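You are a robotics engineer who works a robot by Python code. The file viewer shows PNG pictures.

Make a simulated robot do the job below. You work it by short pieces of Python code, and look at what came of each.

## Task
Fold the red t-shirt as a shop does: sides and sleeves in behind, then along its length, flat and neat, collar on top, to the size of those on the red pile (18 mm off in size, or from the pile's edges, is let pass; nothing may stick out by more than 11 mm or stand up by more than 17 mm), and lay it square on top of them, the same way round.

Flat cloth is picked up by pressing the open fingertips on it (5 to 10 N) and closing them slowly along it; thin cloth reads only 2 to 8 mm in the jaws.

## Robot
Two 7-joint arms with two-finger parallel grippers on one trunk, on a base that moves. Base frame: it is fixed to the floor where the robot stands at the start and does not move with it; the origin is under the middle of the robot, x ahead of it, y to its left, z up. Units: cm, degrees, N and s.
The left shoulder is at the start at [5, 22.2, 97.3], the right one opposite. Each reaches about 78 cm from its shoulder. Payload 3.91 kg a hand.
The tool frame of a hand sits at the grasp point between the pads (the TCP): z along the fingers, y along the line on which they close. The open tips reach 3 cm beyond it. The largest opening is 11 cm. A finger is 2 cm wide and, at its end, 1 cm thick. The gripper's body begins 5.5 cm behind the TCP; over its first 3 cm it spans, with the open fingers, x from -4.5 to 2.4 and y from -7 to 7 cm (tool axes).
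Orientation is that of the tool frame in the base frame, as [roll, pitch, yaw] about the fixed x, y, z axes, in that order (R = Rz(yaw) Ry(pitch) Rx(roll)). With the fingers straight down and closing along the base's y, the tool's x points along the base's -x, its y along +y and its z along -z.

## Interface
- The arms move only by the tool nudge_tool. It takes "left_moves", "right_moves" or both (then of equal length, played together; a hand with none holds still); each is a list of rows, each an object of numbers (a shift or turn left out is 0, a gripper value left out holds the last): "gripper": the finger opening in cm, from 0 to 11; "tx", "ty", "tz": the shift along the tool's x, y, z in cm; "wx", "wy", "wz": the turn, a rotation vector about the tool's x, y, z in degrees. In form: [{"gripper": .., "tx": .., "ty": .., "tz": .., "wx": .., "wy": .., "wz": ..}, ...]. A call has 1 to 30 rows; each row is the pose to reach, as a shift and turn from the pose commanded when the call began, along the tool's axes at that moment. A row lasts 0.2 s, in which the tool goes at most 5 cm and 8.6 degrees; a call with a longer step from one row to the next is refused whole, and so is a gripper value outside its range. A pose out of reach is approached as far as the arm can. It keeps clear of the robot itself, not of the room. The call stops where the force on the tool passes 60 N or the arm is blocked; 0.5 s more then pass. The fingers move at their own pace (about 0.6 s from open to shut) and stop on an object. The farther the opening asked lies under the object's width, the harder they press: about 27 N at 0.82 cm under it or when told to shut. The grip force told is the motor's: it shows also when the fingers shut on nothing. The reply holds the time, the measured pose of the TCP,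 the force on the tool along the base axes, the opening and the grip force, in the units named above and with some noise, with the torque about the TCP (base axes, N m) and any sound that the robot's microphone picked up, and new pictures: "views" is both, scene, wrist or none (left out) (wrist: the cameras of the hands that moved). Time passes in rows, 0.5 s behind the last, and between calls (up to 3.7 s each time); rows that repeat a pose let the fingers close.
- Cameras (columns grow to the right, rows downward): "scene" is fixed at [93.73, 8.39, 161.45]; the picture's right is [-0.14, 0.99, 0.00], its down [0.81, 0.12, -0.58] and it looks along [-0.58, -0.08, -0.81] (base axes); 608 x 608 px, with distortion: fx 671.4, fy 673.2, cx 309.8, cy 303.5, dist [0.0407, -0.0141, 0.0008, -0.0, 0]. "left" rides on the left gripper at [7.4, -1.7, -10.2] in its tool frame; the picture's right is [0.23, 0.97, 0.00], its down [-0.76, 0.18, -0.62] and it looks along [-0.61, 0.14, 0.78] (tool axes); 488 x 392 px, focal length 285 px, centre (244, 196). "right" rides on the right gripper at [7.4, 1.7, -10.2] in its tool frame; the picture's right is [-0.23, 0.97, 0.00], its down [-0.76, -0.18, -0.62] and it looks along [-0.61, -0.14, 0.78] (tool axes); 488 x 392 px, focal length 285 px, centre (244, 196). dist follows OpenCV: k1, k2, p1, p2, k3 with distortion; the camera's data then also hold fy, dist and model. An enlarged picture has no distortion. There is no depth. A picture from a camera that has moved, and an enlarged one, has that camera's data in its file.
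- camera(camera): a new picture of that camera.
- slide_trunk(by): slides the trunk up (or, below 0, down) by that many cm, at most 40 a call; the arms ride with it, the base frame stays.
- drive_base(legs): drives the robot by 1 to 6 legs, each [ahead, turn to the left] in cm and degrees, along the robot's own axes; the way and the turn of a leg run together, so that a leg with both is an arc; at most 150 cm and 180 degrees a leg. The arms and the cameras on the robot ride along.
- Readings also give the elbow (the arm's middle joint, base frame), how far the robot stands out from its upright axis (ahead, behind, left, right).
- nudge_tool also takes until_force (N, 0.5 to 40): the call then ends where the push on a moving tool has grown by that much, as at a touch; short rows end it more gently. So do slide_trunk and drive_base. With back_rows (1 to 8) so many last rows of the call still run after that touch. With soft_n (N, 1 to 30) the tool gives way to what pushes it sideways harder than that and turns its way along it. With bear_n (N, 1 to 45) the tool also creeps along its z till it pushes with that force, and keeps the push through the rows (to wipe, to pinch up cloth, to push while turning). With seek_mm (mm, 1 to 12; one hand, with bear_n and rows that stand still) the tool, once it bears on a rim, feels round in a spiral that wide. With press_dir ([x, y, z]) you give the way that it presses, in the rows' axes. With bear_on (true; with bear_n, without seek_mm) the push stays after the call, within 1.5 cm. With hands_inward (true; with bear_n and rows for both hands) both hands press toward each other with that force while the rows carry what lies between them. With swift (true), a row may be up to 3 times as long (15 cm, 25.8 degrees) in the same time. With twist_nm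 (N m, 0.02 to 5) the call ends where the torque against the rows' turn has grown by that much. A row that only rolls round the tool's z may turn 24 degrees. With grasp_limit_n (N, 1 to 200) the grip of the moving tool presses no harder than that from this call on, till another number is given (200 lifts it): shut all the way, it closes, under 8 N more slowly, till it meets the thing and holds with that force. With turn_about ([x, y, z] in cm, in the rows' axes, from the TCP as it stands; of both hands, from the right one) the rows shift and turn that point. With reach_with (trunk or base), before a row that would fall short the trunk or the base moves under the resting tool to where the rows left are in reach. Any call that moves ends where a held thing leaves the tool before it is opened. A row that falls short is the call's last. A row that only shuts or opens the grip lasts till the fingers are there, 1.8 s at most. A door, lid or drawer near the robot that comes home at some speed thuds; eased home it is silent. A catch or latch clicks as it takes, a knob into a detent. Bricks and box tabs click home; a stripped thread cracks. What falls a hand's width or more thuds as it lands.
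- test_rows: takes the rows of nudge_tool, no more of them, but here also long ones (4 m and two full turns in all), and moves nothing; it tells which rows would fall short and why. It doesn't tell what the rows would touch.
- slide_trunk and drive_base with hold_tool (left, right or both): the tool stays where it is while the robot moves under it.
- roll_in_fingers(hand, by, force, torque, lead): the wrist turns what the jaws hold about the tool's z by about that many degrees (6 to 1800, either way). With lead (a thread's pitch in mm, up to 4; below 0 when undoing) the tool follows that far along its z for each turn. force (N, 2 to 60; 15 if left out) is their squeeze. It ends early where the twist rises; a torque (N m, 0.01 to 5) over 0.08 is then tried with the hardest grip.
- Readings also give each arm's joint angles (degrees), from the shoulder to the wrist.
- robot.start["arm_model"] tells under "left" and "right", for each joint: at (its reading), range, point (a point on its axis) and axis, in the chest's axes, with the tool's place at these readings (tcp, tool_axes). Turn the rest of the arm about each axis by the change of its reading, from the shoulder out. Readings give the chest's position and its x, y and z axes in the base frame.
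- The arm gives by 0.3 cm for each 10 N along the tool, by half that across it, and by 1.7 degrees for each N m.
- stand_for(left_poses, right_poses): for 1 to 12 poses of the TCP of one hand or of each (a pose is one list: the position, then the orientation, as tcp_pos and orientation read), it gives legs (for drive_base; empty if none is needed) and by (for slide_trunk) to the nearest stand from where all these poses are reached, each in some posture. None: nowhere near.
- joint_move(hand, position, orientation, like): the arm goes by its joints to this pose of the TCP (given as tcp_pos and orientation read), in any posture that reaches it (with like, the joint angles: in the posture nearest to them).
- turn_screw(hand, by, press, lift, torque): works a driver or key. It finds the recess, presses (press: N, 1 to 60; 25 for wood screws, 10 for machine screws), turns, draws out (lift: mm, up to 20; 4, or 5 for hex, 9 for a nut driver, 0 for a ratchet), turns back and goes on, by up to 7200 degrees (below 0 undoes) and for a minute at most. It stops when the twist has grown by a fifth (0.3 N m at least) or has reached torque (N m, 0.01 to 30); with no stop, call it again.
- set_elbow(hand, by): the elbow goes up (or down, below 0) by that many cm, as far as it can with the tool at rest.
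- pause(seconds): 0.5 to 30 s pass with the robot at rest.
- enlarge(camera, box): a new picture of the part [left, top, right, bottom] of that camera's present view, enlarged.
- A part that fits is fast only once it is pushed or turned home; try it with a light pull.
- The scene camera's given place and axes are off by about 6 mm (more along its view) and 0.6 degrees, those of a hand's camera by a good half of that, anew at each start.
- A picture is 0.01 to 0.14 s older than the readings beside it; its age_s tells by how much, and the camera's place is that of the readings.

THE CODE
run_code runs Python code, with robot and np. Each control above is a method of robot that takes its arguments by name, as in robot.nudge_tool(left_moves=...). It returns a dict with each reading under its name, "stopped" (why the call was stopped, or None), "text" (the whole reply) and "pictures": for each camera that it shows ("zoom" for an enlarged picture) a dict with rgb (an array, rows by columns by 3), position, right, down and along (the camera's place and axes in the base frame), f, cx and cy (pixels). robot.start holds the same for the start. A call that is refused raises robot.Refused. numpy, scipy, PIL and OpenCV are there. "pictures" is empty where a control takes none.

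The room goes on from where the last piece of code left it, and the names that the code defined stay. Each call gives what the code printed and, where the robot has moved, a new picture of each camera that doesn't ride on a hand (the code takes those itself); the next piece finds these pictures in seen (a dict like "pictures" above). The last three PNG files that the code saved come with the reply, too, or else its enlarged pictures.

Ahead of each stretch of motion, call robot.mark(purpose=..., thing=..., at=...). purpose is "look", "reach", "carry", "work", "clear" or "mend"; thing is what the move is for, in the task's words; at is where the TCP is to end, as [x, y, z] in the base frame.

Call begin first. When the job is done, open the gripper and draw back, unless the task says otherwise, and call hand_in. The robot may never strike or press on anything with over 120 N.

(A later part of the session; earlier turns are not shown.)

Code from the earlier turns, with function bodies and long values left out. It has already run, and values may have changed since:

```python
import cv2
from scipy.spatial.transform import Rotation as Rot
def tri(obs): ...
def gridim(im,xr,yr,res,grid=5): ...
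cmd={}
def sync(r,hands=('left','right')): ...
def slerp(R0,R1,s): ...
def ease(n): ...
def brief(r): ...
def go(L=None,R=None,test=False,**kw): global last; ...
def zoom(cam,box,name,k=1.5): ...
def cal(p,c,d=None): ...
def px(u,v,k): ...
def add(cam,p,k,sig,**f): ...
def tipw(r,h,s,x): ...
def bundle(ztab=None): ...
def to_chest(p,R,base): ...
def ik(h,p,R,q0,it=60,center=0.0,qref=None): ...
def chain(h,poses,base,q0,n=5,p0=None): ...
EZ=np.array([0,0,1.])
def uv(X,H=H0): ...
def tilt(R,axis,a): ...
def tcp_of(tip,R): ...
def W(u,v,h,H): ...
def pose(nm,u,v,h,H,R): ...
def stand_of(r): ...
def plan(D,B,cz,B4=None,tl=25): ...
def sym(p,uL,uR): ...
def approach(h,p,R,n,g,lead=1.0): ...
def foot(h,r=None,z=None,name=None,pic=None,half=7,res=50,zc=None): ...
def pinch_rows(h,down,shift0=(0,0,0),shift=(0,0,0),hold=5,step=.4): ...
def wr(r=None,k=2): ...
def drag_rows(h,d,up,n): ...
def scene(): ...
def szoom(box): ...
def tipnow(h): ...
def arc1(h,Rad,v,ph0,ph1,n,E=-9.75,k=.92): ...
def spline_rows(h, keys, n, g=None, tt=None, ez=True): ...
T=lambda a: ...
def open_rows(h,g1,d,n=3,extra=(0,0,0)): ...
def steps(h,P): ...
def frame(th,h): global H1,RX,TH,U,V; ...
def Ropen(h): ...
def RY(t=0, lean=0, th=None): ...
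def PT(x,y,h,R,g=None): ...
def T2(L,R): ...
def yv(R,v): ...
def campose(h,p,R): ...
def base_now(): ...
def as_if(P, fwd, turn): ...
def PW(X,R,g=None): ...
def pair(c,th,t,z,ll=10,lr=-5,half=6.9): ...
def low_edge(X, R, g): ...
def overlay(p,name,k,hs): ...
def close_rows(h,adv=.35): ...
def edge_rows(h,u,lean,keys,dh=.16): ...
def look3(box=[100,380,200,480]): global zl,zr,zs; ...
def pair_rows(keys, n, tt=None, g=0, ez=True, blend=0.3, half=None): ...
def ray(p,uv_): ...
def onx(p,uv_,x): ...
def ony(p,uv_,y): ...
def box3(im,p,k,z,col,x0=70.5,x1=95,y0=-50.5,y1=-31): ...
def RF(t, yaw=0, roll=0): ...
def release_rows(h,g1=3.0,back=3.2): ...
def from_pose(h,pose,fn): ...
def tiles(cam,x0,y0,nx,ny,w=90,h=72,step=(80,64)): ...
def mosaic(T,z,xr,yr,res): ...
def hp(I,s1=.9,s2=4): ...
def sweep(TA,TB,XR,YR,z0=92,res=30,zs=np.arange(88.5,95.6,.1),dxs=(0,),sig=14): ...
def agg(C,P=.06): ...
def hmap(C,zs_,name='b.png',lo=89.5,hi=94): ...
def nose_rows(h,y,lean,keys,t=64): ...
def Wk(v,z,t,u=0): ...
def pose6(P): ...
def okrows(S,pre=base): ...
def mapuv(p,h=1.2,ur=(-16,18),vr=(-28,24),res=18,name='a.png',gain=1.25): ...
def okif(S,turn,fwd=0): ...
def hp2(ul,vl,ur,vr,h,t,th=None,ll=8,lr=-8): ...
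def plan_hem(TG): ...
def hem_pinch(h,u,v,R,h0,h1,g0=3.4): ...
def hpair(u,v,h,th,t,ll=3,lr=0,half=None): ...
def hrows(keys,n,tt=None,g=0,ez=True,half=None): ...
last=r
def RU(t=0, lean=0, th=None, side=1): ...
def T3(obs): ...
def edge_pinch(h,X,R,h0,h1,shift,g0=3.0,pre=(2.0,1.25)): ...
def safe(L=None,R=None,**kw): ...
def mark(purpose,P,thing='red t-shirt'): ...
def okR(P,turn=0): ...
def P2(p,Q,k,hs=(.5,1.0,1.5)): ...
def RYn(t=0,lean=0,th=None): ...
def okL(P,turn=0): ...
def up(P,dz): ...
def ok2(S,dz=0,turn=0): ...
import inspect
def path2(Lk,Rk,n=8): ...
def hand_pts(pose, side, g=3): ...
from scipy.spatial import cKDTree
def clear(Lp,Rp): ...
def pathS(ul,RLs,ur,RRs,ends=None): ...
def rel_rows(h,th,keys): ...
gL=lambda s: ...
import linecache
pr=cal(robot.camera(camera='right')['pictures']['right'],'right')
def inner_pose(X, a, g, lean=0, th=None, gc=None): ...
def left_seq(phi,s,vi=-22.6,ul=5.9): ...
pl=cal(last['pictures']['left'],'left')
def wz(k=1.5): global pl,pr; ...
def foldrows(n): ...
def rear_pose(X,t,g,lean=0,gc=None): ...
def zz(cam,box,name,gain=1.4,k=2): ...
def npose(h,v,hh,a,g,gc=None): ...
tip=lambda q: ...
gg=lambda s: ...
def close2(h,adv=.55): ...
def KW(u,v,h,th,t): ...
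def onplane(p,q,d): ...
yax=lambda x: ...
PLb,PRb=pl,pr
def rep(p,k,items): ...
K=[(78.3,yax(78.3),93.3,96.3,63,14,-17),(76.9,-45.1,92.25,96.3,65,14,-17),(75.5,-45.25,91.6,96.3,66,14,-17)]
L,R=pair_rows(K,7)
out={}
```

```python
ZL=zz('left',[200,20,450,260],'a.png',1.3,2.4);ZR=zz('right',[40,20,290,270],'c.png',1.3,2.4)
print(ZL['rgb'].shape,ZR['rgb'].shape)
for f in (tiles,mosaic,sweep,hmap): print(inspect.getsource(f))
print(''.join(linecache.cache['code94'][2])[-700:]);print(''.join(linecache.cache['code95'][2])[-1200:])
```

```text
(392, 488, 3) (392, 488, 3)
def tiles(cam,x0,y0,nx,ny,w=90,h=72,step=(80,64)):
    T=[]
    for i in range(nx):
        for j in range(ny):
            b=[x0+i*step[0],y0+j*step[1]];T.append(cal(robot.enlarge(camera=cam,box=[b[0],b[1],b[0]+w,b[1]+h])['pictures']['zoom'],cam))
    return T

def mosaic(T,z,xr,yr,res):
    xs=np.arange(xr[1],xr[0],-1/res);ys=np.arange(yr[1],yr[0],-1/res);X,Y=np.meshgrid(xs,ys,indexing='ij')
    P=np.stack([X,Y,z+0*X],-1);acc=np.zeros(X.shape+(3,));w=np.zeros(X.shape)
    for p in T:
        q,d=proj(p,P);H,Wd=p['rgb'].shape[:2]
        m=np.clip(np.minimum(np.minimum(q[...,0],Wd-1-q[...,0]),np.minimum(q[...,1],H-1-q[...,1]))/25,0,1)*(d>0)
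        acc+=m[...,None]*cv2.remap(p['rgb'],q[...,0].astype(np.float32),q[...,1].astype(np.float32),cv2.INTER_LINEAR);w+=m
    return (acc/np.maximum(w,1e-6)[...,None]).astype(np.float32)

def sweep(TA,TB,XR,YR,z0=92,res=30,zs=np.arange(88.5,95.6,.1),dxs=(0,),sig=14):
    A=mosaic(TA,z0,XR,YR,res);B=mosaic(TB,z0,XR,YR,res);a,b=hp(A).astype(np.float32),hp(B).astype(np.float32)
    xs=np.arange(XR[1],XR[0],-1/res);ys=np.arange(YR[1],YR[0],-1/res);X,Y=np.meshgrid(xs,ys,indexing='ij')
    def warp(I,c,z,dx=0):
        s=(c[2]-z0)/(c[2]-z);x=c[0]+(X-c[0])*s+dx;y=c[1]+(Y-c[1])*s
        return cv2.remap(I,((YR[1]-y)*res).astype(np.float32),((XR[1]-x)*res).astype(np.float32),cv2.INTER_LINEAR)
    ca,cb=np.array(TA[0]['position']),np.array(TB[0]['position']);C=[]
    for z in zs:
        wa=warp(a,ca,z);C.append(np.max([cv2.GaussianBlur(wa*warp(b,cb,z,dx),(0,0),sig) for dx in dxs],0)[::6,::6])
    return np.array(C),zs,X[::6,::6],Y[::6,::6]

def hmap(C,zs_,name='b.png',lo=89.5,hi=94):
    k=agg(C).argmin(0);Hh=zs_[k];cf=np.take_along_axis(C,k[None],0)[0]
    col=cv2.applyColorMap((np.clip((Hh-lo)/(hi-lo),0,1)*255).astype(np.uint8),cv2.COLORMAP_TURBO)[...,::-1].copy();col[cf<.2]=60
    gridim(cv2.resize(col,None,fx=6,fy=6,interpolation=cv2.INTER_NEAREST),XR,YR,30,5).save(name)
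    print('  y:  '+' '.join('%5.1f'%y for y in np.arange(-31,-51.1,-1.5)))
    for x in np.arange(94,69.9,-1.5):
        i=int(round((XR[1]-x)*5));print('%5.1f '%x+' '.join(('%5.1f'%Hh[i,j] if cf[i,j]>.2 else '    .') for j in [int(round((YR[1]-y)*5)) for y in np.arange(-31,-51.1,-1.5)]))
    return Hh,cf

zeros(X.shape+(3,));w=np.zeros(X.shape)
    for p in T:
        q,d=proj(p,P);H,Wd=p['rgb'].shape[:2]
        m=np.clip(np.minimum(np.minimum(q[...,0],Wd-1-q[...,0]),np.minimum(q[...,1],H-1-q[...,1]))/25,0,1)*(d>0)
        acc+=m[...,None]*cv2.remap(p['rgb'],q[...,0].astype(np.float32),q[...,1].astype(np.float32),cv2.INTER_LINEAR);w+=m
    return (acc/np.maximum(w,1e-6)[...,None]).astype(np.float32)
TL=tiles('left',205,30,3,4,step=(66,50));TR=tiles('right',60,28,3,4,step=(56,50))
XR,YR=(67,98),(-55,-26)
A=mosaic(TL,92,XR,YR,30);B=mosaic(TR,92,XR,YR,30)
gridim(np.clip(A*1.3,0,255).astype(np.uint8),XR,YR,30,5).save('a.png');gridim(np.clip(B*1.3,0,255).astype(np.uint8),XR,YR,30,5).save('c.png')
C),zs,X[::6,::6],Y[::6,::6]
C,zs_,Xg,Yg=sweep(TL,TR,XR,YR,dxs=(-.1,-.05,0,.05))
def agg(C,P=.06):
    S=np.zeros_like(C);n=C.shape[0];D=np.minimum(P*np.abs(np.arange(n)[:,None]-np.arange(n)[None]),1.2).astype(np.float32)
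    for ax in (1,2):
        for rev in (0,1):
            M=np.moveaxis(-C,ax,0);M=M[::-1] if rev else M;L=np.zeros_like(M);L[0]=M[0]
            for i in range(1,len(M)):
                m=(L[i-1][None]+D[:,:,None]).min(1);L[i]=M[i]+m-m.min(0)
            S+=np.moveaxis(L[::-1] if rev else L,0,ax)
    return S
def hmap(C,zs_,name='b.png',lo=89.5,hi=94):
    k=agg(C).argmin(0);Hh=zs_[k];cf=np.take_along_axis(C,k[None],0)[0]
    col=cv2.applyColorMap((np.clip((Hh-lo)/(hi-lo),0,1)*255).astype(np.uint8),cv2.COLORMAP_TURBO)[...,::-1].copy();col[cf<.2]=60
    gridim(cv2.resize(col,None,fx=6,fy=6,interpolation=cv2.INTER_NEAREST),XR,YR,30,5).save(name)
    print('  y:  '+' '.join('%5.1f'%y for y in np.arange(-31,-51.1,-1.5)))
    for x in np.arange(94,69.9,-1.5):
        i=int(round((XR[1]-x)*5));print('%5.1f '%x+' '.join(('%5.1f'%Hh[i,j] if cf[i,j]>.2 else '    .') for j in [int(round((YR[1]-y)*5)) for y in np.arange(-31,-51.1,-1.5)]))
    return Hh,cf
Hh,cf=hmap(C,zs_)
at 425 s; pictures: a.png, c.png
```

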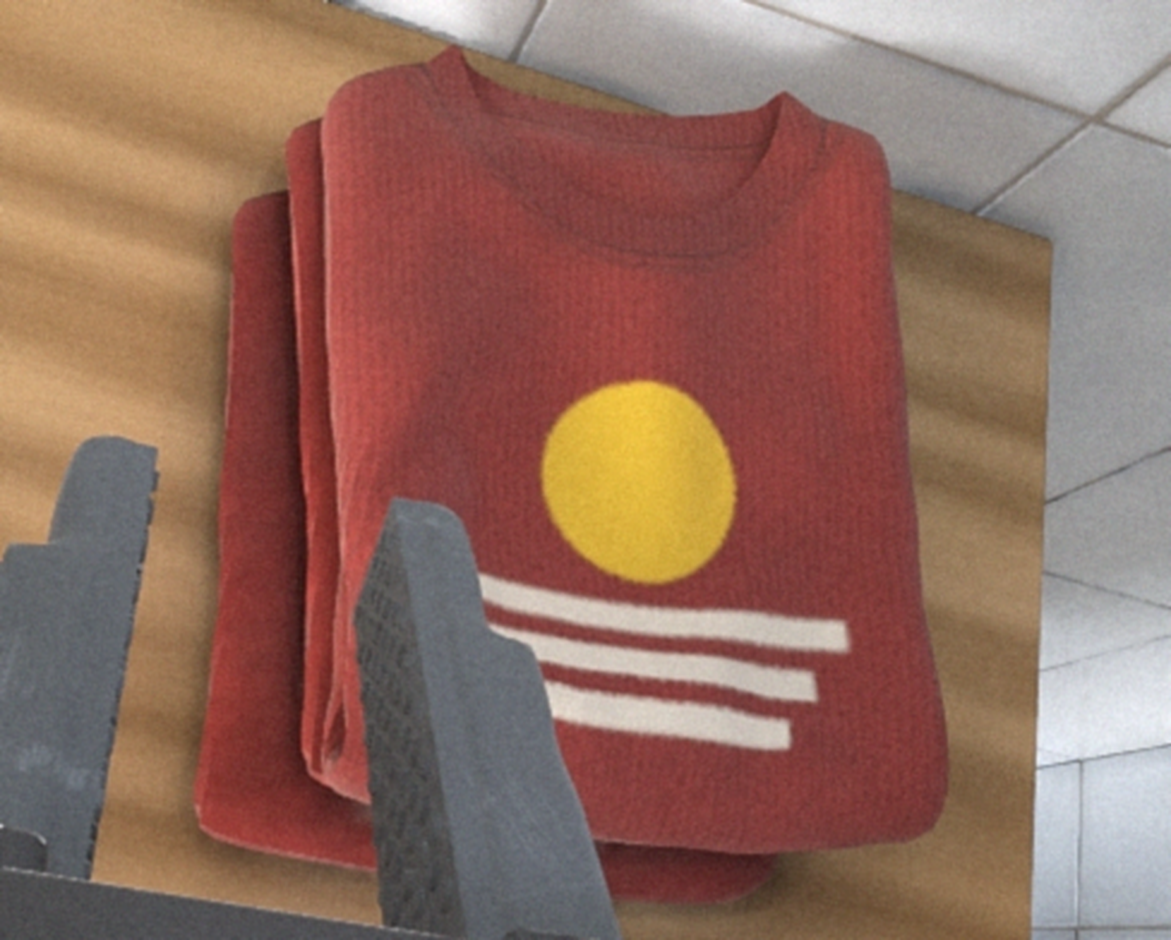

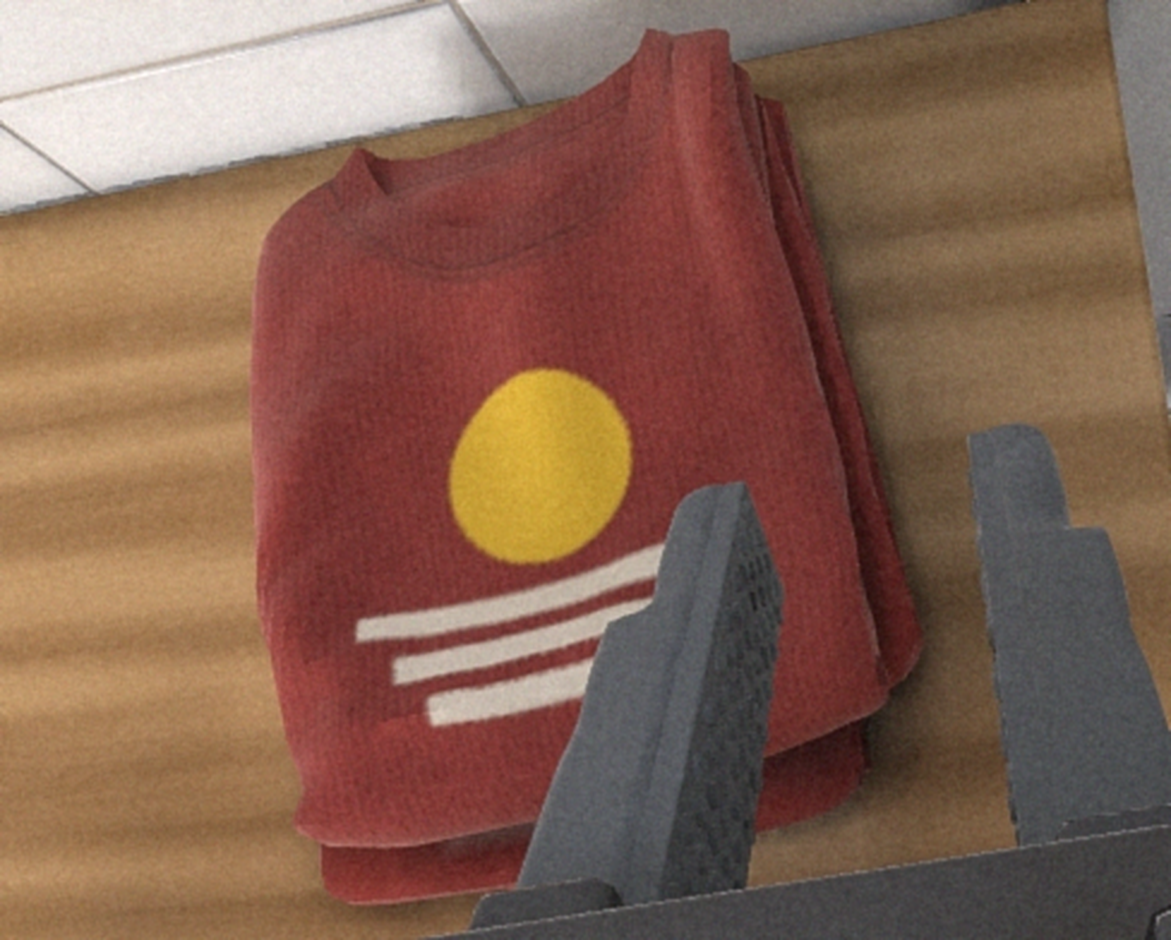

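```python
PC=np.array([86.0,-44.05,0]);PA=6.3
def pf(X,c=None,a=None):
    c=PC if c is None else c;a=np.radians(PA if a is None else a);d=np.array(X)-c
    return np.array([d[0]*np.cos(a)+d[1]*np.sin(a),-d[0]*np.sin(a)+d[1]*np.cos(a),X[2]]).round(1)
k=2.4
for nm,a,b in [('neck L',(453,44),(360,148)),('neck R',(785,92),(648,29)),('shoulder R',(868,133),(726,30)),('circle top',(645,381),(545,369)),('circle bot',(655,583),(525,563)),('band L',(424,66),(332,178)),('band R',(830,122),(674,35)),('nose L',(322,778),(296,828)),('nose R',(935,825),(885,706)),('lower nose L',(203,828),(325,897))]:
    X,e=tri([(ZL,px(*a,k)),(ZR,px(*b,k))]);print(nm,X,e,pf(X))
TL=tiles('left',205,25,3,4,step=(66,52));TR=tiles('right',60,22,3,4,step=(56,54))
XR,YR=(70,102),(-58,-30)
C,zs_,Xg,Yg=sweep(TL,TR,XR,YR,zs=np.arange(88.5,96.1,.1),dxs=(-.1,-.05,0,.05))
def hmap2(C,zs_,c,a,name='b.png',lo=90,hi=95):
    k=agg(C).argmin(0);Hh=zs_[k];cf=np.take_along_axis(C,k[None],0)[0]
    col=cv2.applyColorMap((np.clip((Hh-lo)/(hi-lo),0,1)*255).astype(np.uint8),cv2.COLORMAP_TURBO)[...,::-1].copy();col[cf<.2]=60
    gridim(cv2.resize(col,None,fx=6,fy=6,interpolation=cv2.INTER_NEAREST),XR,YR,30,5).save(name)
    a=np.radians(a);bs=np.arange(9,-9.1,-1.5)
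    print('  b:  '+' '.join('%5.1f'%y for y in bs))
    for s in np.arange(12,-12.1,-1.5):
        row=[]
        for b in bs:
            x=c[0]+s*np.cos(a)-b*np.sin(a);y=c[1]+s*np.sin(a)+b*np.cos(a);i=int(round((XR[1]-x)*5));j=int(round((YR[1]-y)*5))
            row.append('%5.1f'%Hh[i,j] if cf[i,j]>.2 else '    .')
        print('%5.1f '%s+' '.join(row))
    return Hh,cf
Hh,cf=hmap2(C,zs_,PC,PA)
A=mosaic(TL,92,XR,YR,30);B=mosaic(TR,92,XR,YR,30)
gridim(np.clip(A*1.3,0,255).astype(np.uint8),XR,YR,30,5).save('a.png');gridim(np.clip(B*1.3,0,255).astype(np.uint8),XR,YR,30,5).save('c.png')
```

```text
neck L [ 98.17 -37.63  90.53] [0.03, 0.03] [12.8  5.  90.5]
neck R [ 98.97 -49.03  91.35] [0.02, 0.02] [12.3 -6.4 91.4]
shoulder R [ 97.71 -51.8   91.78] [0.07, 0.07] [10.8 -9.  91.8]
circle top [ 86.96 -44.57  91.54] [0.02, 0.02] [ 0.9 -0.6 91.5]
circle bot [ 79.84 -44.37  93.26] [0.05, 0.05] [-6.2  0.4 93.3]
band L [ 96.88 -36.71  90.78] [0.04, 0.04] [11.6  6.1 90.8]
band R [ 97.48 -50.16  92.18] [0.04, 0.04] [10.7 -7.3 92.2]
nose L [ 73.43 -36.09  91.99] [0.29, 0.29] [-11.6   9.3  92. ]
nose R [ 74.45 -53.85  92.13] [0.24, 0.24] [-12.6  -8.5  92.1]
lower nose L [ 72.   -33.66  87.57] [0.13, 0.13] [-12.8  11.9  87.6]
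  b:    9.0   7.5   6.0   4.5   3.0   1.5   0.0  -1.5  -3.0  -4.5  -6.0  -7.5  -9.0
 12.0     .     .  90.7  90.5  90.0  88.8  89.7     .     .  90.5  91.1     .  90.1
 10.5  90.8  91.0  91.0  90.9  90.6  90.7  90.6  90.5  90.4  90.9     .  89.7     .
  9.0     .  88.7  88.7  89.1  91.4  91.4  91.3  91.3  91.1     .     .  90.5  89.8
  7.5  91.2  88.9  89.6  89.6  88.8     .  91.4  91.7     .  91.7     .  89.2  89.8
  6.0     .  92.1  92.2  92.2  92.1  92.0  91.8  91.8  92.0  91.9  92.1  89.2  88.9
  4.5  91.7  92.3  92.3  92.2  92.1  92.2  92.4  92.4  92.0  92.0  92.1  90.8  90.8
  3.0  88.9  89.1  89.0     .  92.2  92.2  92.4  92.5  92.2  92.1  92.1  90.7  91.7
  1.5  88.9  89.6  88.7     .  92.1  92.1     .  92.6  92.3  92.1  92.1  90.7  90.9
  0.0     .  91.0  89.6     .  92.1  92.1  92.4  92.5  92.3  92.3  92.3  90.0  90.0
 -1.5  92.3  91.8  88.6  92.1  92.0     .     .     .  92.2  92.3  92.4  91.5  90.9
 -3.0     .     .  95.9  92.0  91.9     .     .     .  92.1  92.1  91.1  90.5  90.7
 -4.5  92.9     .     .  92.0  92.0  91.7     .  92.0  92.0  92.1  90.4  90.1  89.8
 -6.0  89.1     .     .  92.1  92.0  92.0  92.0  92.0  92.2     .     .     .  94.0
 -7.5     .     .     .  92.6  92.5  92.7  92.6  92.6  94.3     .     .  92.8  94.0
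 -9.0     .     .     .  94.1  93.6  93.6  93.9  94.2  94.3     .     .     .  93.9
-10.5     .     .     .     .  93.7  93.7  94.2  95.4     .     .  90.5  91.3  93.8
-12.0  90.9  88.8     .     .     .     .     .     .     .     .     .     .     .
at 425 s; pictures: b.png, a.png, c.png
```

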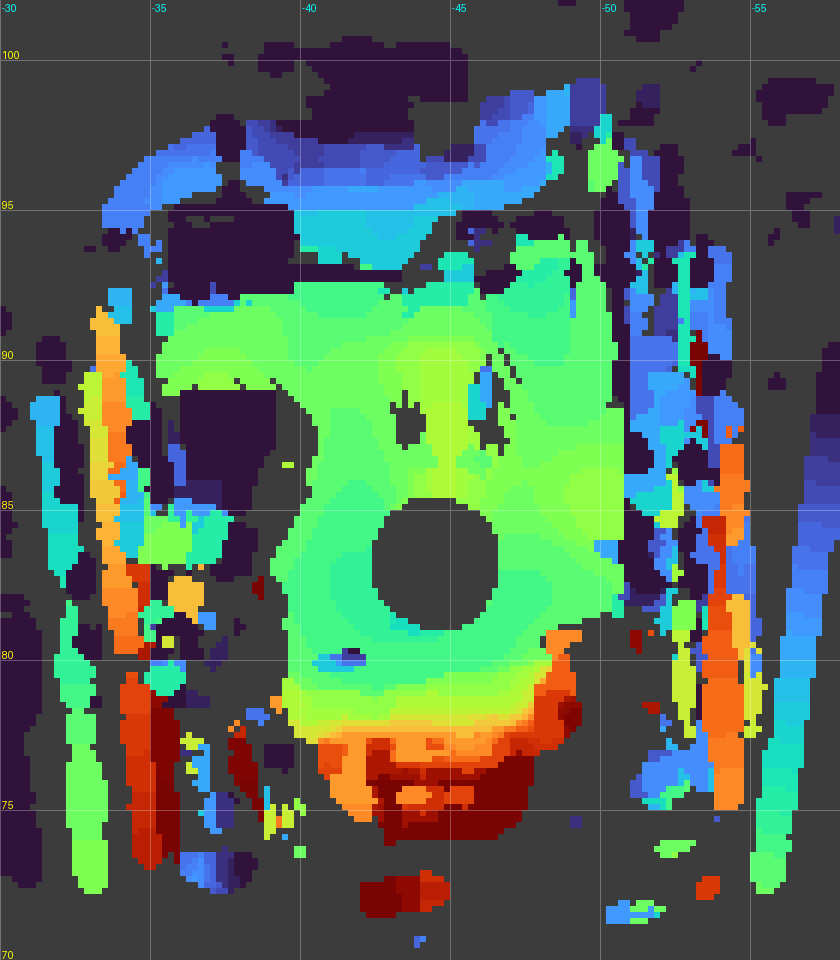

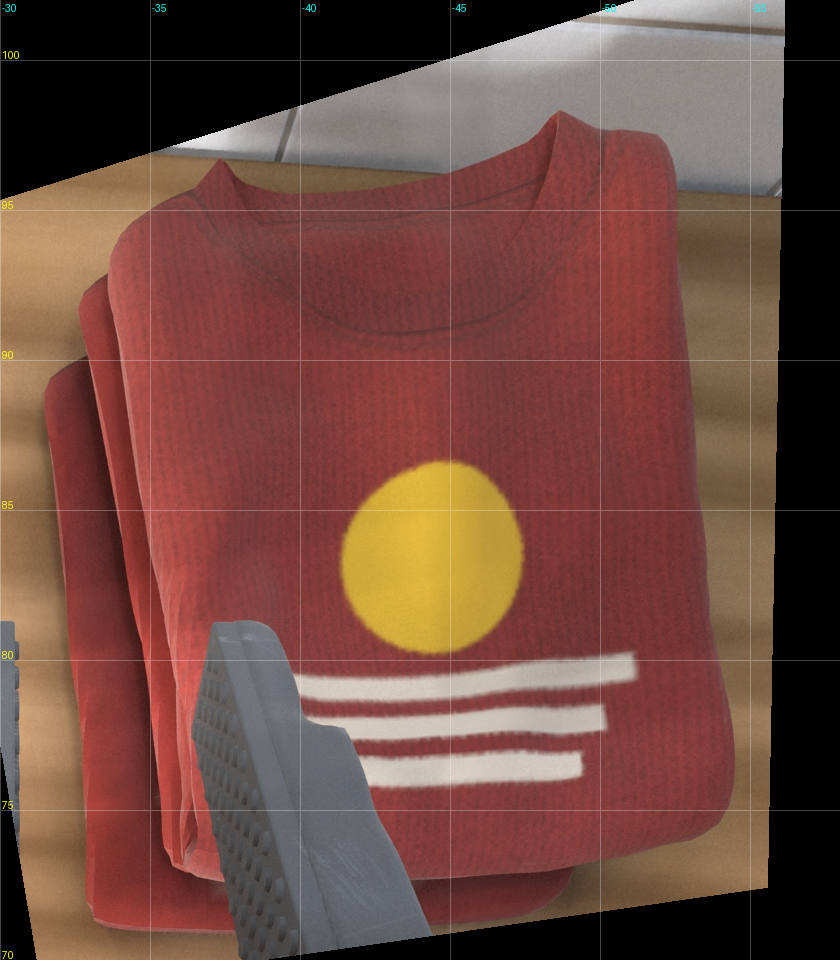

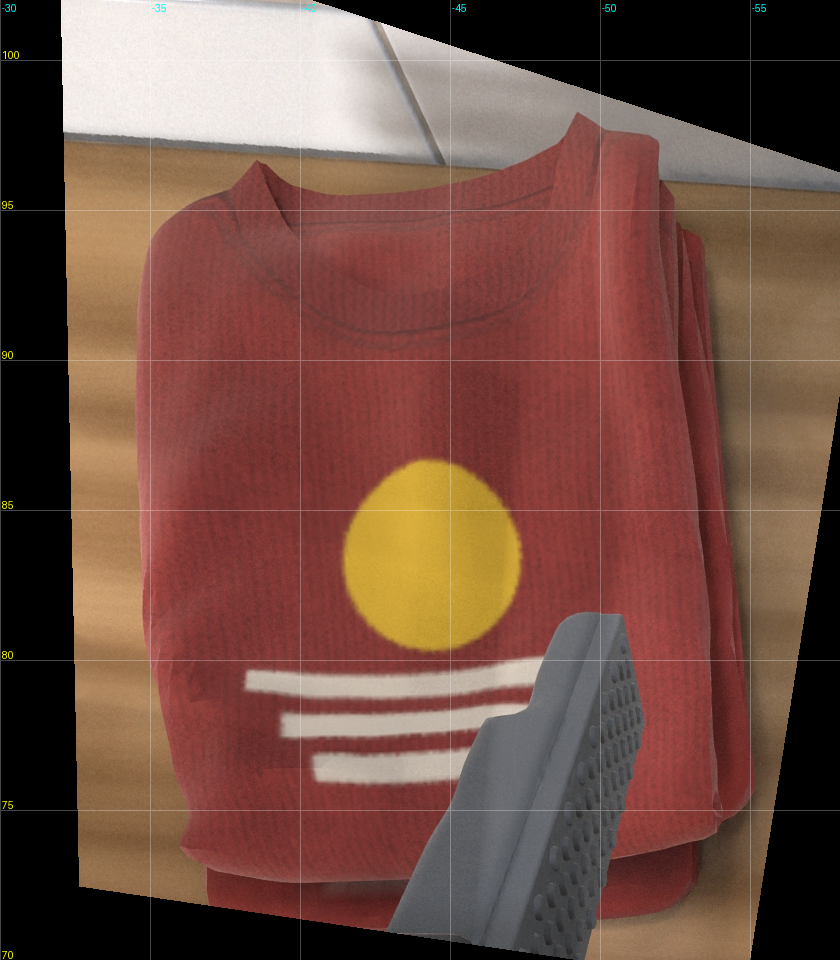

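```python
def side_pose(h,X,psi,t,g,roll=11):
    # X: middle of the tip's outer edge of the finger that faces the pile
    s=1 if h=='right' else -1;R=RF(t,psi,s*roll);y=R.apply([0,1,0]);y=y if y[1]*s>0 else -y
    return (tcp_of(np.array(X,float)-y*(g/2+1.0),R),R,g)
def fine_pts(q):
    p,R,g=q;B=[]
    def box(x,y,z,st=.5): B.append(np.stack(np.meshgrid(*[np.linspace(a,b,int(np.ceil((b-a)/st))+1) for a,b in (x,y,z)]),-1).reshape(-1,3))
    w=max(5.6,g/2+1.6);box((-4.5,2.4),(-w,w),(-12,-5.5))
    return p+R.apply(np.vstack(B))
aa,bb=np.meshgrid(np.arange(-13,13,.5),np.arange(-9.5,9.6,.5));zt=np.where(aa<-8,93.8-np.clip(-11.3-aa,0,2)*.9,93.2)
c_,s_=np.cos(np.radians(PA)),np.sin(np.radians(PA))
TOP=np.stack([PC[0]+aa*c_-bb*s_,PC[1]+aa*s_+bb*c_,zt],-1).reshape(-1,3);TOP=np.vstack([TOP-EZ*d for d in (0,1,2,3)])
def rigid(q,c,d,a):
    Z=Rot.from_euler('z',a,degrees=True);c=np.array([c[0],c[1],0]);return (Z.apply(q[0]-c)+c+np.array([d[0],d[1],0]),Z*q[1],q[2])
sync(last)
for t in (25,32,40,48):
  for g in (0,5,9):
    A=[side_pose('left',(76,-35.2,89),7.7,t,g),side_pose('right',(78.4,-55.4,89),7.7,t,g)]
    Bq=[side_pose('left',(75.5,-32.3,87),4.3,t,g),side_pose('right',(76.9,-53,87),4.3,t,g)]
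    Cq=[rigid(q,(85,-42),(-2.8,1.4),-3.8) for q in Bq]
    low=[side_pose('left',(76.5,-36,87),7.7,t,g),side_pose('right',(78.9,-54.6,87),7.7,t,g)]
    print(t,g,ok2([A,Bq,Cq])[:70],[round(float(cKDTree(TOP).query(fine_pts(q))[0].min()),1) for q in low])
```

```text
25 0 right 1 the arm is stretched; short by 0.6 cm and 1.0 degrees; another [1.3, 1.3]
25 5 right 1 the arm is stretched; short by 2.2 cm and 4.0 degrees; another [1.3, 1.3]
25 9 right 1, 2 joint 4 at its end (1 is at the shoulder); short by 3.5 cm  [1.3, 1.7]
32 0 ok [1.4, 1.4]
32 5 right 1 joint 4 at its end (1 is at the shoulder); short by 0.9 cm and [1.4, 1.4]
32 9 right 1 the arm is stretched; short by 2.4 cm and 3.0 degrees; another [1.4, 1.7]
40 0 ok [1.6, 1.5]
40 5 ok [1.6, 1.5]
40 9 right 1 the arm is stretched; short by 1.2 cm and 1.0 degrees; another [1.6, 1.8]
48 0 ok [1.7, 1.6]
48 5 ok [1.7, 1.6]
48 9 right 1 the arm is stretched; short by 0.5 cm and 0.0 degrees; another [1.7, 1.9]
at 425 s; pictures: scene
```

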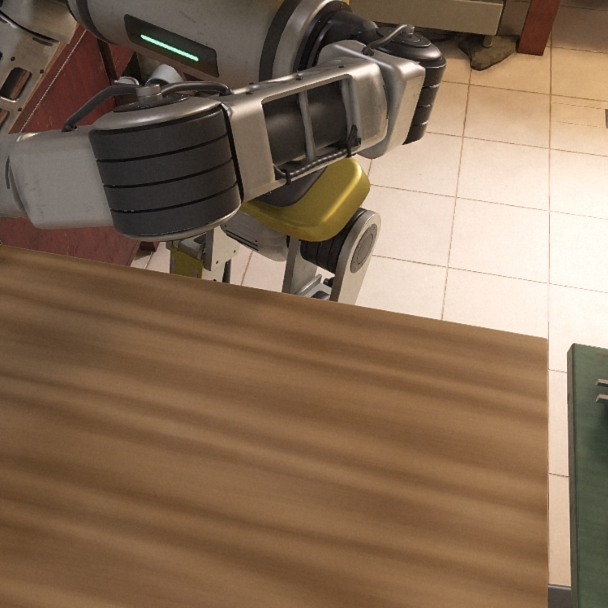

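```python
TS=38
A=[side_pose('left',(75.9,-35.1,89.2),7.7,TS,0),side_pose('right',(78.5,-55.5,89.05),7.7,TS,0)]
out=[]
for h,q,s in (('left',A[0],1),('right',A[1],-1)):
    tq=tip(q);out.append(spline_rows(h,[(tq+np.array([-.8,s*1.0,6.5]),slerp(cmd[h][1],q[1],.8)),(tq,q[1])],11,lambda s_:3.0*(1-s_*2) if s_<.3 else 0,[.58,1]))
print(steps('left',out[0]),steps('right',out[1]),min(clear(a,b) for a,b in zip(*out)))
mark('mend',out[1],'red pile (shifted earlier; square it again)');r=safe(out[0],out[1],views='wrist');wz(1.3);PLf,PRf=pl,pr
```

```text
(1.96, 2.42) (2.14, 3.44) 13.7
t 427.4 stopped None
left [74.06, -33.86, 91.34] [169.1, -38.0, 7.6] F [-0.4, 2.1, 0.6] gap 0.0 gf 21.4 J [91.1, -2.2, -119.2, 74.8, 56.5, -67.8, -59.1] el [63.9, -6.2, 119.2]
right [77.05, -57.2, 91.17] [-169.5, -37.7, 8.1] F [-0.5, 1.0, 1.2] gap 0.0 gf 21.3 J [57.6, 11.4, -5.9, 37.1, -136.5, 72.4, -44.8] el [41.2, -47.8, 105.6]
base [24.24, -9.73, -23.9] chest [24.36, -9.85, 119.56] [-43.8, 4.4] out [71.0, 29.0, 29.0, 36.0]
at 427 s; pictures: scene, left.png, right.png
```

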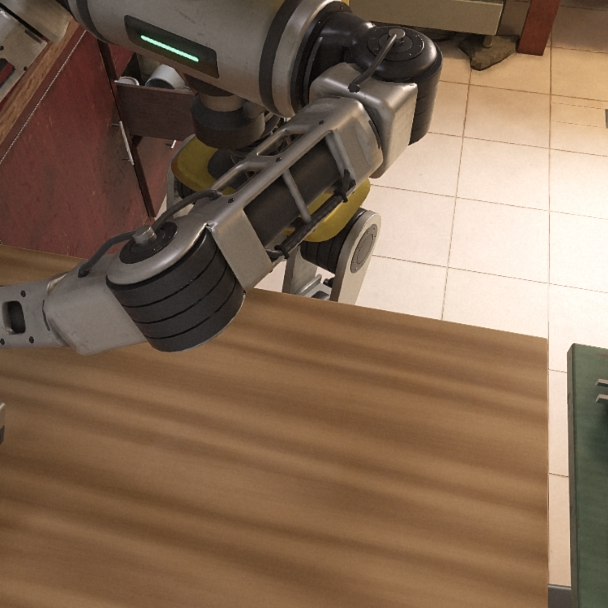

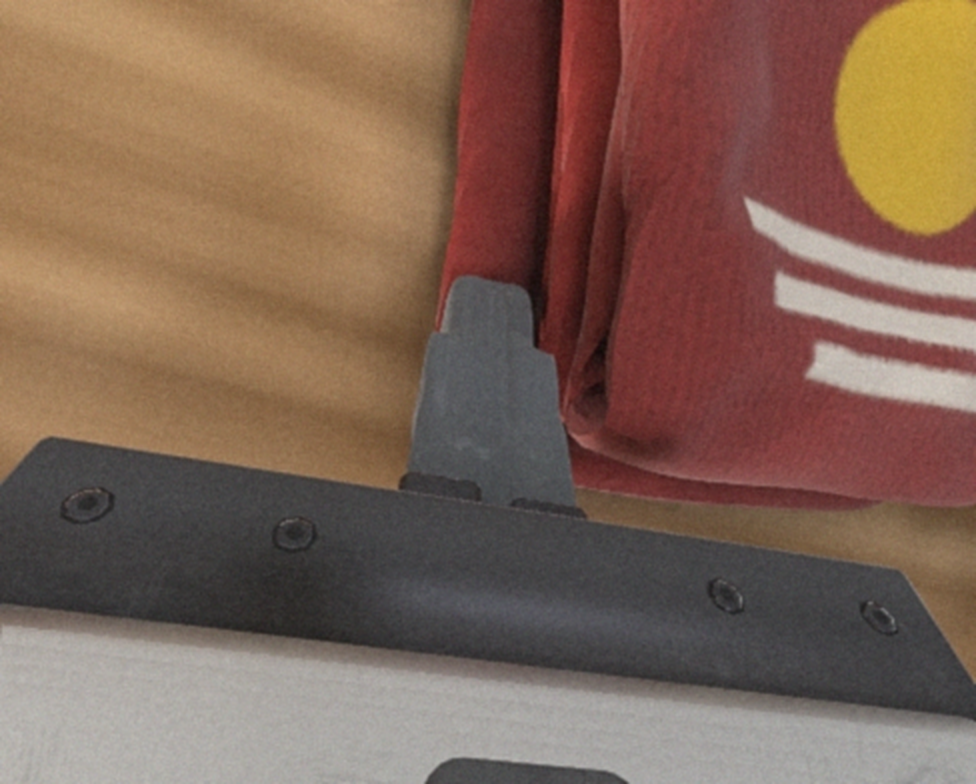

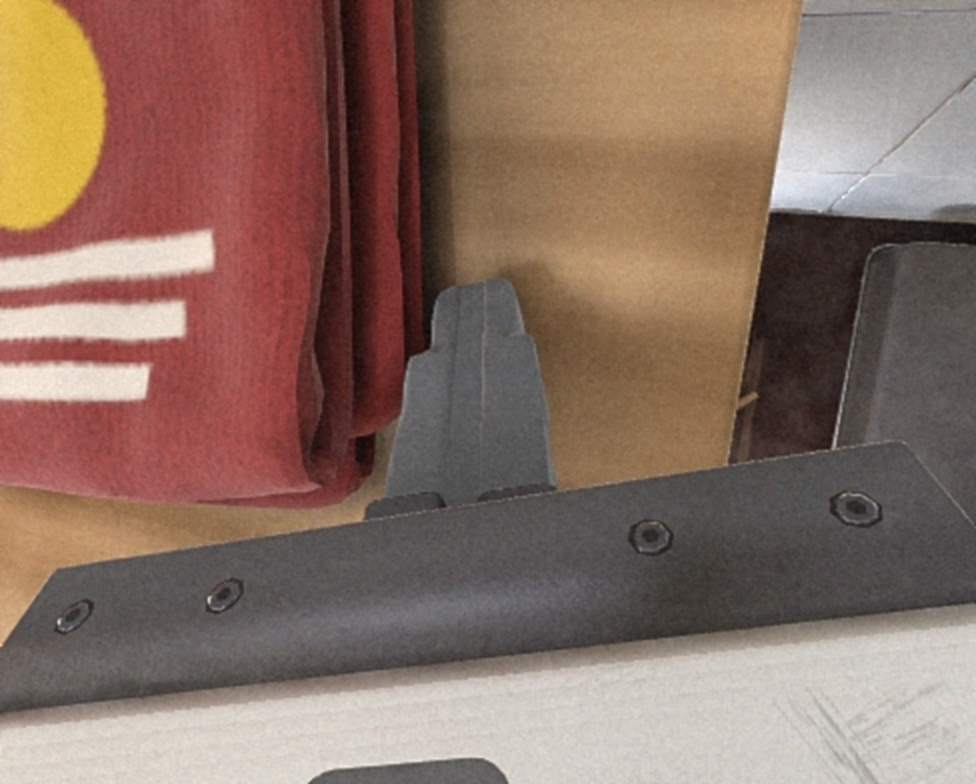

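```python
k=2.4
for nm,obs in [('stripe1 L top',[(pl,px(745,197,2)),(ZR,px(357,620,k))]),('stripe2 L top',[(pl,px(776,272,2)),(ZR,px(393,658,k))]),('stripe3 L top',[(pl,px(815,342,2)),(ZR,px(428,695,k))]),('stripe3 L bot',[(pl,px(806,377,2)),(ZR,px(433,726,k))]),
  ('stripe1 R top',[(pr,px(212,231,2)),(ZL,px(846,621,k))]),('stripe2 R top',[(pr,px(184,301,2)),(ZL,px(813,672,k))]),('stripe3 R top',[(pr,px(150,366,2)),(ZL,px(789,720,k))]),('stripe3 R bot',[(pr,px(146,399,2)),(ZL,px(789,750,k))]),
  ('nose L corner',[(pl,px(567,425,2)),(ZR,px(296,828,k))])]:
    X,e=tri(obs);print(nm,X,e,pf(X))
print(pl['position'].round(1),pr['position'].round(1))
rep(pl,2,[('upper L side',(537,300),(88.3,88.8,89.3)),('upper L side far',(563,10),(88.3,88.8,89.3)),('my hem-half L',(578,330),(90,90.6)),('my top L',(610,330),(91.5,92.5,93.3)),('my top L far',(625,10),(91.5,92.5,93.3)),('lower L',(443,290),(86.5,87)),('lower L far',(472,10),(86.5,87))])
rep(pr,2,[('upper R side',(421,310),(88.3,88.8,89.3)),('upper R side far',(413,10),(88.3,88.8,89.3)),('upper R 2',(400,240),(88.8,89.3,89.7)),('my hem-half R',(351,330),(90,90.6)),('my top R',(300,380),(92,92.6,93.3)),('my top R far',(322,10),(91.5,92.5)),('lower R corner',(373,450),(86.5,87))])
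zl=zz('left',[240,90,400,260],'a.png',1.6);zr=zz('right',[90,100,250,270],'c.png',1.5)
```

```text
stripe1 L top [ 79.32 -38.76  92.8 ] [0.08, 0.08] [-6.1  6.  92.8]
stripe2 L top [ 77.88 -39.93  92.87] [0.11, 0.11] [-7.6  5.  92.9]
stripe3 L top [ 76.48 -41.14  93.13] [0.12, 0.12] [-9.1  3.9 93.1]
stripe3 L bot [ 75.63 -41.18  93.01] [0.09, 0.09] [-10.   4.  93.]
stripe1 R top [ 80.21 -50.88  92.29] [0.0, 0.0] [-6.5 -6.2 92.3]
stripe2 R top [ 78.56 -49.98  92.11] [0.02, 0.02] [-8.  -5.1 92.1]
stripe3 R top [ 76.94 -49.16  92.27] [0.01, 0.01] [-9.6 -4.1 92.3]
stripe3 R bot [ 76.09 -49.13  92.33] [0.05, 0.05] [-10.4  -4.   92.3]
nose L corner [ 73.56 -35.93  91.86] [0.19, 0.19] [-11.5   9.4  91.9]
[ 73.6 -30.4 103.8] [ 77.8 -61.  103.4]
upper L side [(76.7, -35.9, 88.3), (76.6, -35.7, 88.8), (76.5, -35.5, 89.3)]
upper L side far [(84.9, -35.0, 88.3), (84.6, -34.8, 88.8), (84.2, -34.7, 89.3)]
my hem-half L [(75.8, -36.6, 90.0), (75.7, -36.3, 90.6)]
my top L [(75.8, -36.7, 91.5), (75.6, -36.2, 92.5), (75.5, -35.8, 93.3)]
my top L far [(83.2, -35.5, 91.5), (82.4, -35.1, 92.5), (81.8, -34.8, 93.3)]
lower L [(76.6, -33.4, 86.5), (76.6, -33.4, 87.0)]
lower L far [(85.2, -32.7, 86.5), (84.8, -32.6, 87.0)]
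upper R side [(78.9, -54.5, 88.3), (78.9, -54.7, 88.8), (78.8, -55.0, 89.3)]
upper R side far [(87.2, -53.8, 88.3), (86.9, -54.0, 88.8), (86.5, -54.3, 89.3)]
upper R 2 [(80.8, -54.0, 88.8), (80.7, -54.2, 89.3), (80.6, -54.4, 89.7)]
my hem-half R [(78.2, -53.3, 90.0), (78.2, -53.7, 90.6)]
my top R [(76.9, -53.2, 92.0), (76.9, -53.6, 92.6), (77.0, -54.1, 93.3)]
my top R far [(85.4, -53.0, 91.5), (84.8, -53.7, 92.5)]
lower R corner [(74.4, -52.3, 86.5), (74.5, -52.6, 87.0)]
at 427 s; pictures: a.png, c.png
```

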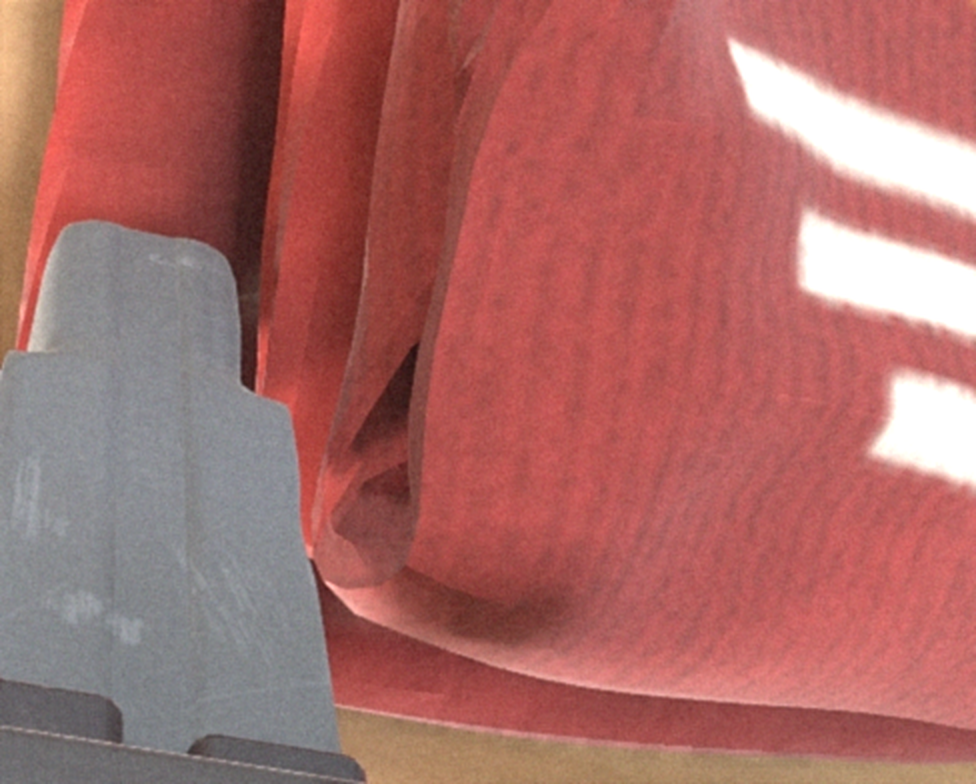

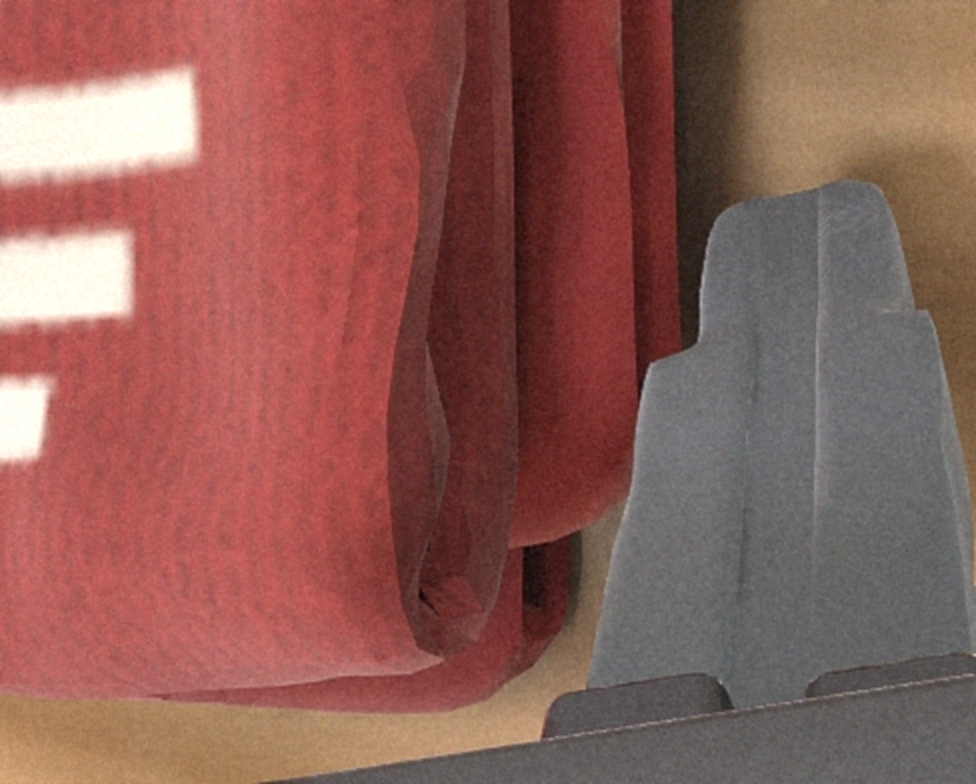

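```python
sync(last)
A1=[side_pose('left',(77.2,-35.4,89.15),7.7,TS,0),side_pose('right',(79.0,-54.95,89.0),7.7,TS,0)]
L=spline_rows('left',[(tip(A1[0]),A1[0][1])],3,0);R=spline_rows('right',[(tip(A1[1]),A1[1][1])],3,0)
mark('mend',R,'red pile (shifted earlier; square it again)');r=safe(L,R)
if r:
    p0L,p0R=cmd['left'][0].copy(),cmd['right'][0].copy()
    try:
        r=go([A1[0]]*5,[A1[1]]*5,bear_n=6,hands_inward=True,views='wrist');print(r['text'][-700:])
        print(cmd['left'][0]-p0L,cmd['right'][0]-p0R)
    except robot.Refused as e: print('refused',e)
wz(1.3)
```

```text
t 428.2 stopped None
left [75.29, -34.04, 91.4] [169.2, -38.0, 7.5] F [-1.0, 2.4, -0.8] gap 0.0 gf 20.7 J [90.7, -2.3, -119.0, 72.0, 57.0, -66.6, -61.5] el [63.9, -6.2, 118.9]
right [77.51, -56.75, 91.2] [-168.8, -38.3, 7.6] F [-0.8, 0.3, -0.3] gap 0.0 gf 20.9 J [58.1, 10.8, -5.8, 35.9, -136.1, 71.6, -45.0] el [41.5, -47.6, 105.8]
base [24.24, -9.73, -23.9] chest [24.36, -9.84, 119.56] [-43.8, 4.4] out [71.0, 29.0, 29.0, 36.0]
t 429.6 stopped None
left [75.38, -34.37, 91.39] [169.3, -38.0, 7.6] F [-1.5, 6.0, -2.8] gap 0.0 gf 21.4 J [90.4, -3.0, -118.8, 70.7, 57.3, -66.6, -62.1] el [63.7, -6.5, 118.8]
right [77.42, -56.51, 91.21] [-169.0, -38.2, 7.6] F [-0.9, -2.8, 0.1] gap 0.0 gf 21.3 J [57.2, 10.8, -6.0, 37.8, -136.4, 71.9, -44.0] el [41.3, -47.5, 105.4]
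base [24.24, -9.73, -23.9] chest [24.35, -9.85, 119.56] [-43.8, 4.4] out [71.0, 29.0, 29.0, 36.0]
21]
right_orientation: [-169.0, -38.2, 7.6]
right_ft_force: [-0.9, -2.8, 0.1]
right_mean force: [-0.64, -2.4, -0.26]
right_wrist_torque: [-0.03, -0.37, -0.26]
right_finger_gap: 0.0
right_gripper_force: 21.3
right_joint angles: [57.2, 10.8, -6.0, 37.8, -136.4, 71.9, -44.0]
right_elbow: [41.3, -47.5, 105.4]
left joints allow a turn about the tool's z of: [120.0, -290.0]
right joints allow a turn about the tool's z of: [220.0, -130.0]
trunk travel left (down, up): [-43.8, 4.4]
robot x, y, heading: [24.24, -9.73, -23.9]
stands out: [71.0, 29.0, 29.0, 36.0]
chest position: [24.35, -9.85, 119.56]
chest axes: [[0.9152, -0.4029, 0.0001], [0.4029, 0.9152, 0.0], [-0.0001, 0.0001, 1.0]]
stops so far: 1
[ 0.06850949 -0.28285776  0.06976121] [-0.10793409  0.20722538  0.03976121]
at 430 s; pictures: scene, left.png, right.png
```

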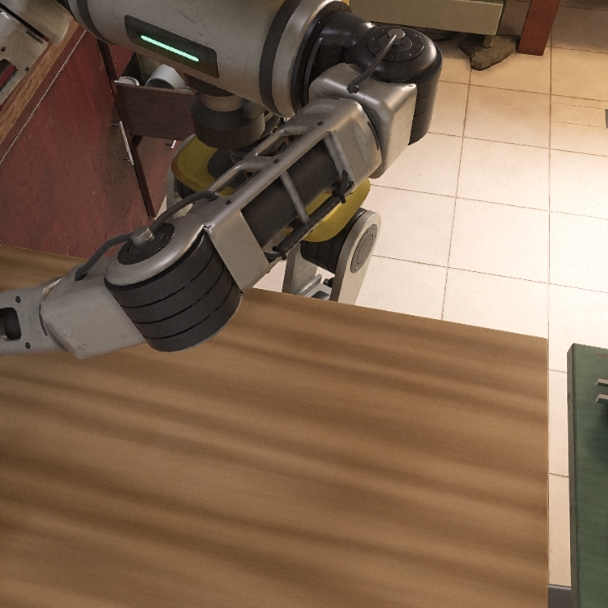

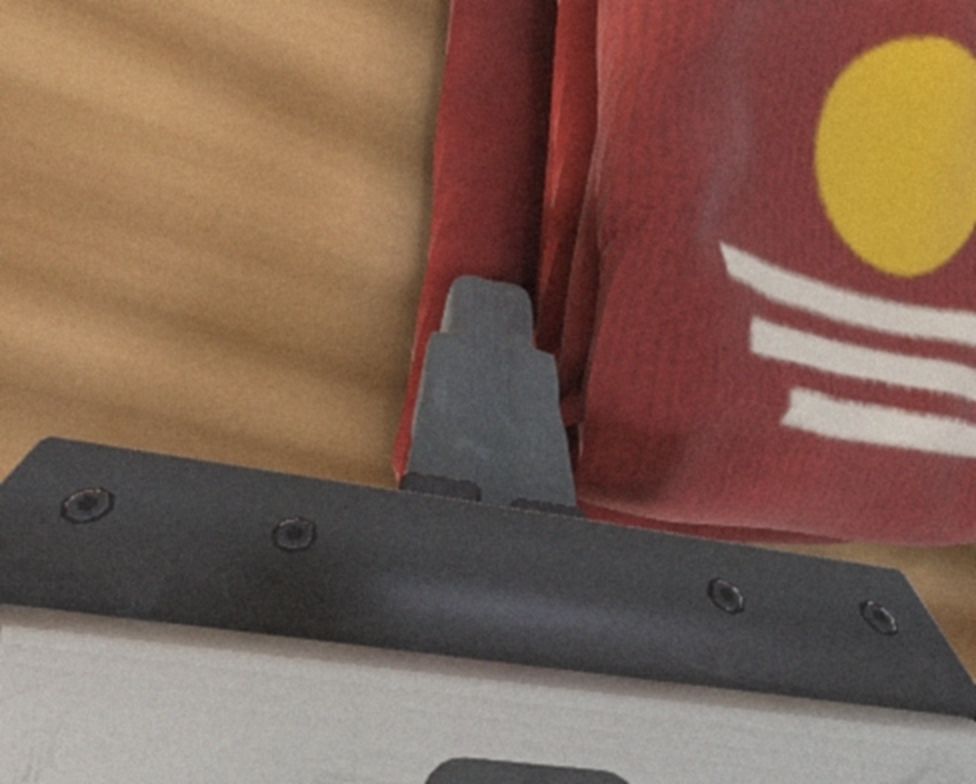

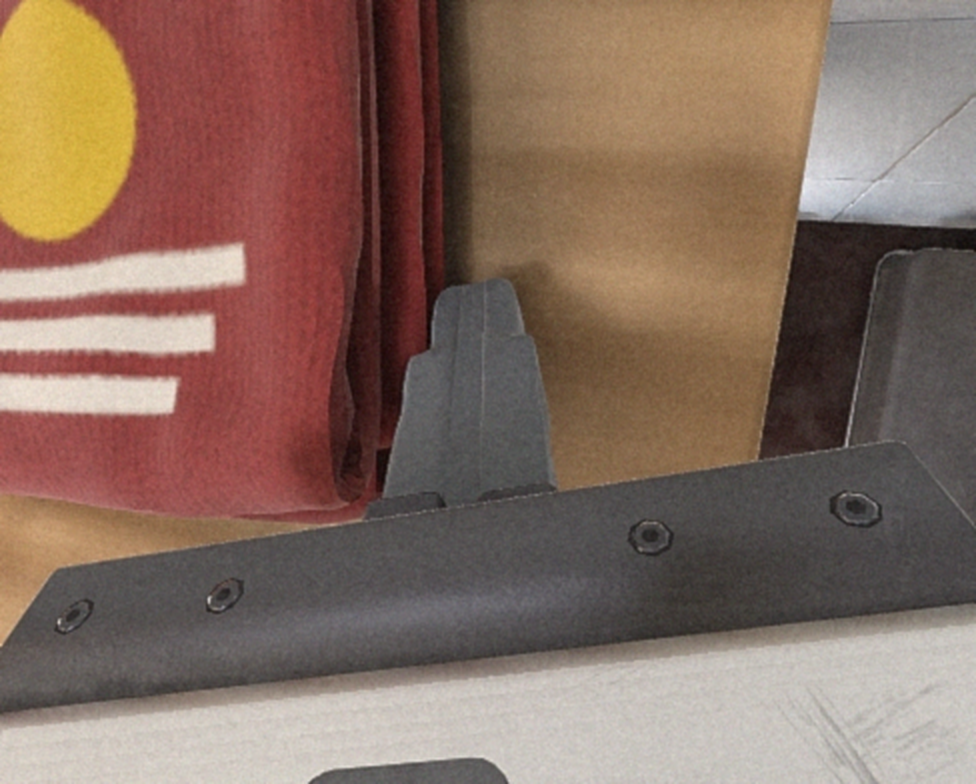

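```python
sync(last)
def slide_rows(c,d,a,n=8):
    return [[rigid(cmd[h]+(0,),c,np.array(d)*s,a*s) for s in ease(n)] for h in ('left','right')]
L,R=slide_rows((86.0,-44.05),(-1.75,1.6),-2.6)
mark('mend',R,'red pile (shifted earlier; square it again)');r=safe(L,R,bear_n=6,hands_inward=True,views='wrist');wz(1.3)
print(cmd['left'][0]-L[-1][0],cmd['right'][0]-R[-1][0])
```

```text
t 431.7 stopped None
left [74.08, -32.74, 91.34] [169.3, -38.5, 5.2] F [1.7, 3.4, -1.6] gap 0.0 gf 20.9 J [91.8, 0.5, -119.7, 79.1, 54.3, -67.2, -58.9] el [64.6, -4.9, 119.5]
right [75.17, -54.08, 91.21] [-168.5, -38.1, 4.7] F [1.6, -2.4, 0.4] gap 0.0 gf 20.7 J [46.6, 11.6, -6.6, 57.6, -138.0, 76.3, -33.2] el [38.3, -46.6, 100.9]
base [24.24, -9.73, -23.9] chest [24.36, -9.86, 119.56] [-43.8, 4.4] out [68.0, 29.0, 29.0, 34.0]
[-4.62739138e-05 -4.41790050e-01 -5.00000000e-02] [0.05639032 0.42795886 0.        ]
at 432 s; pictures: scene, left.png, right.png
```

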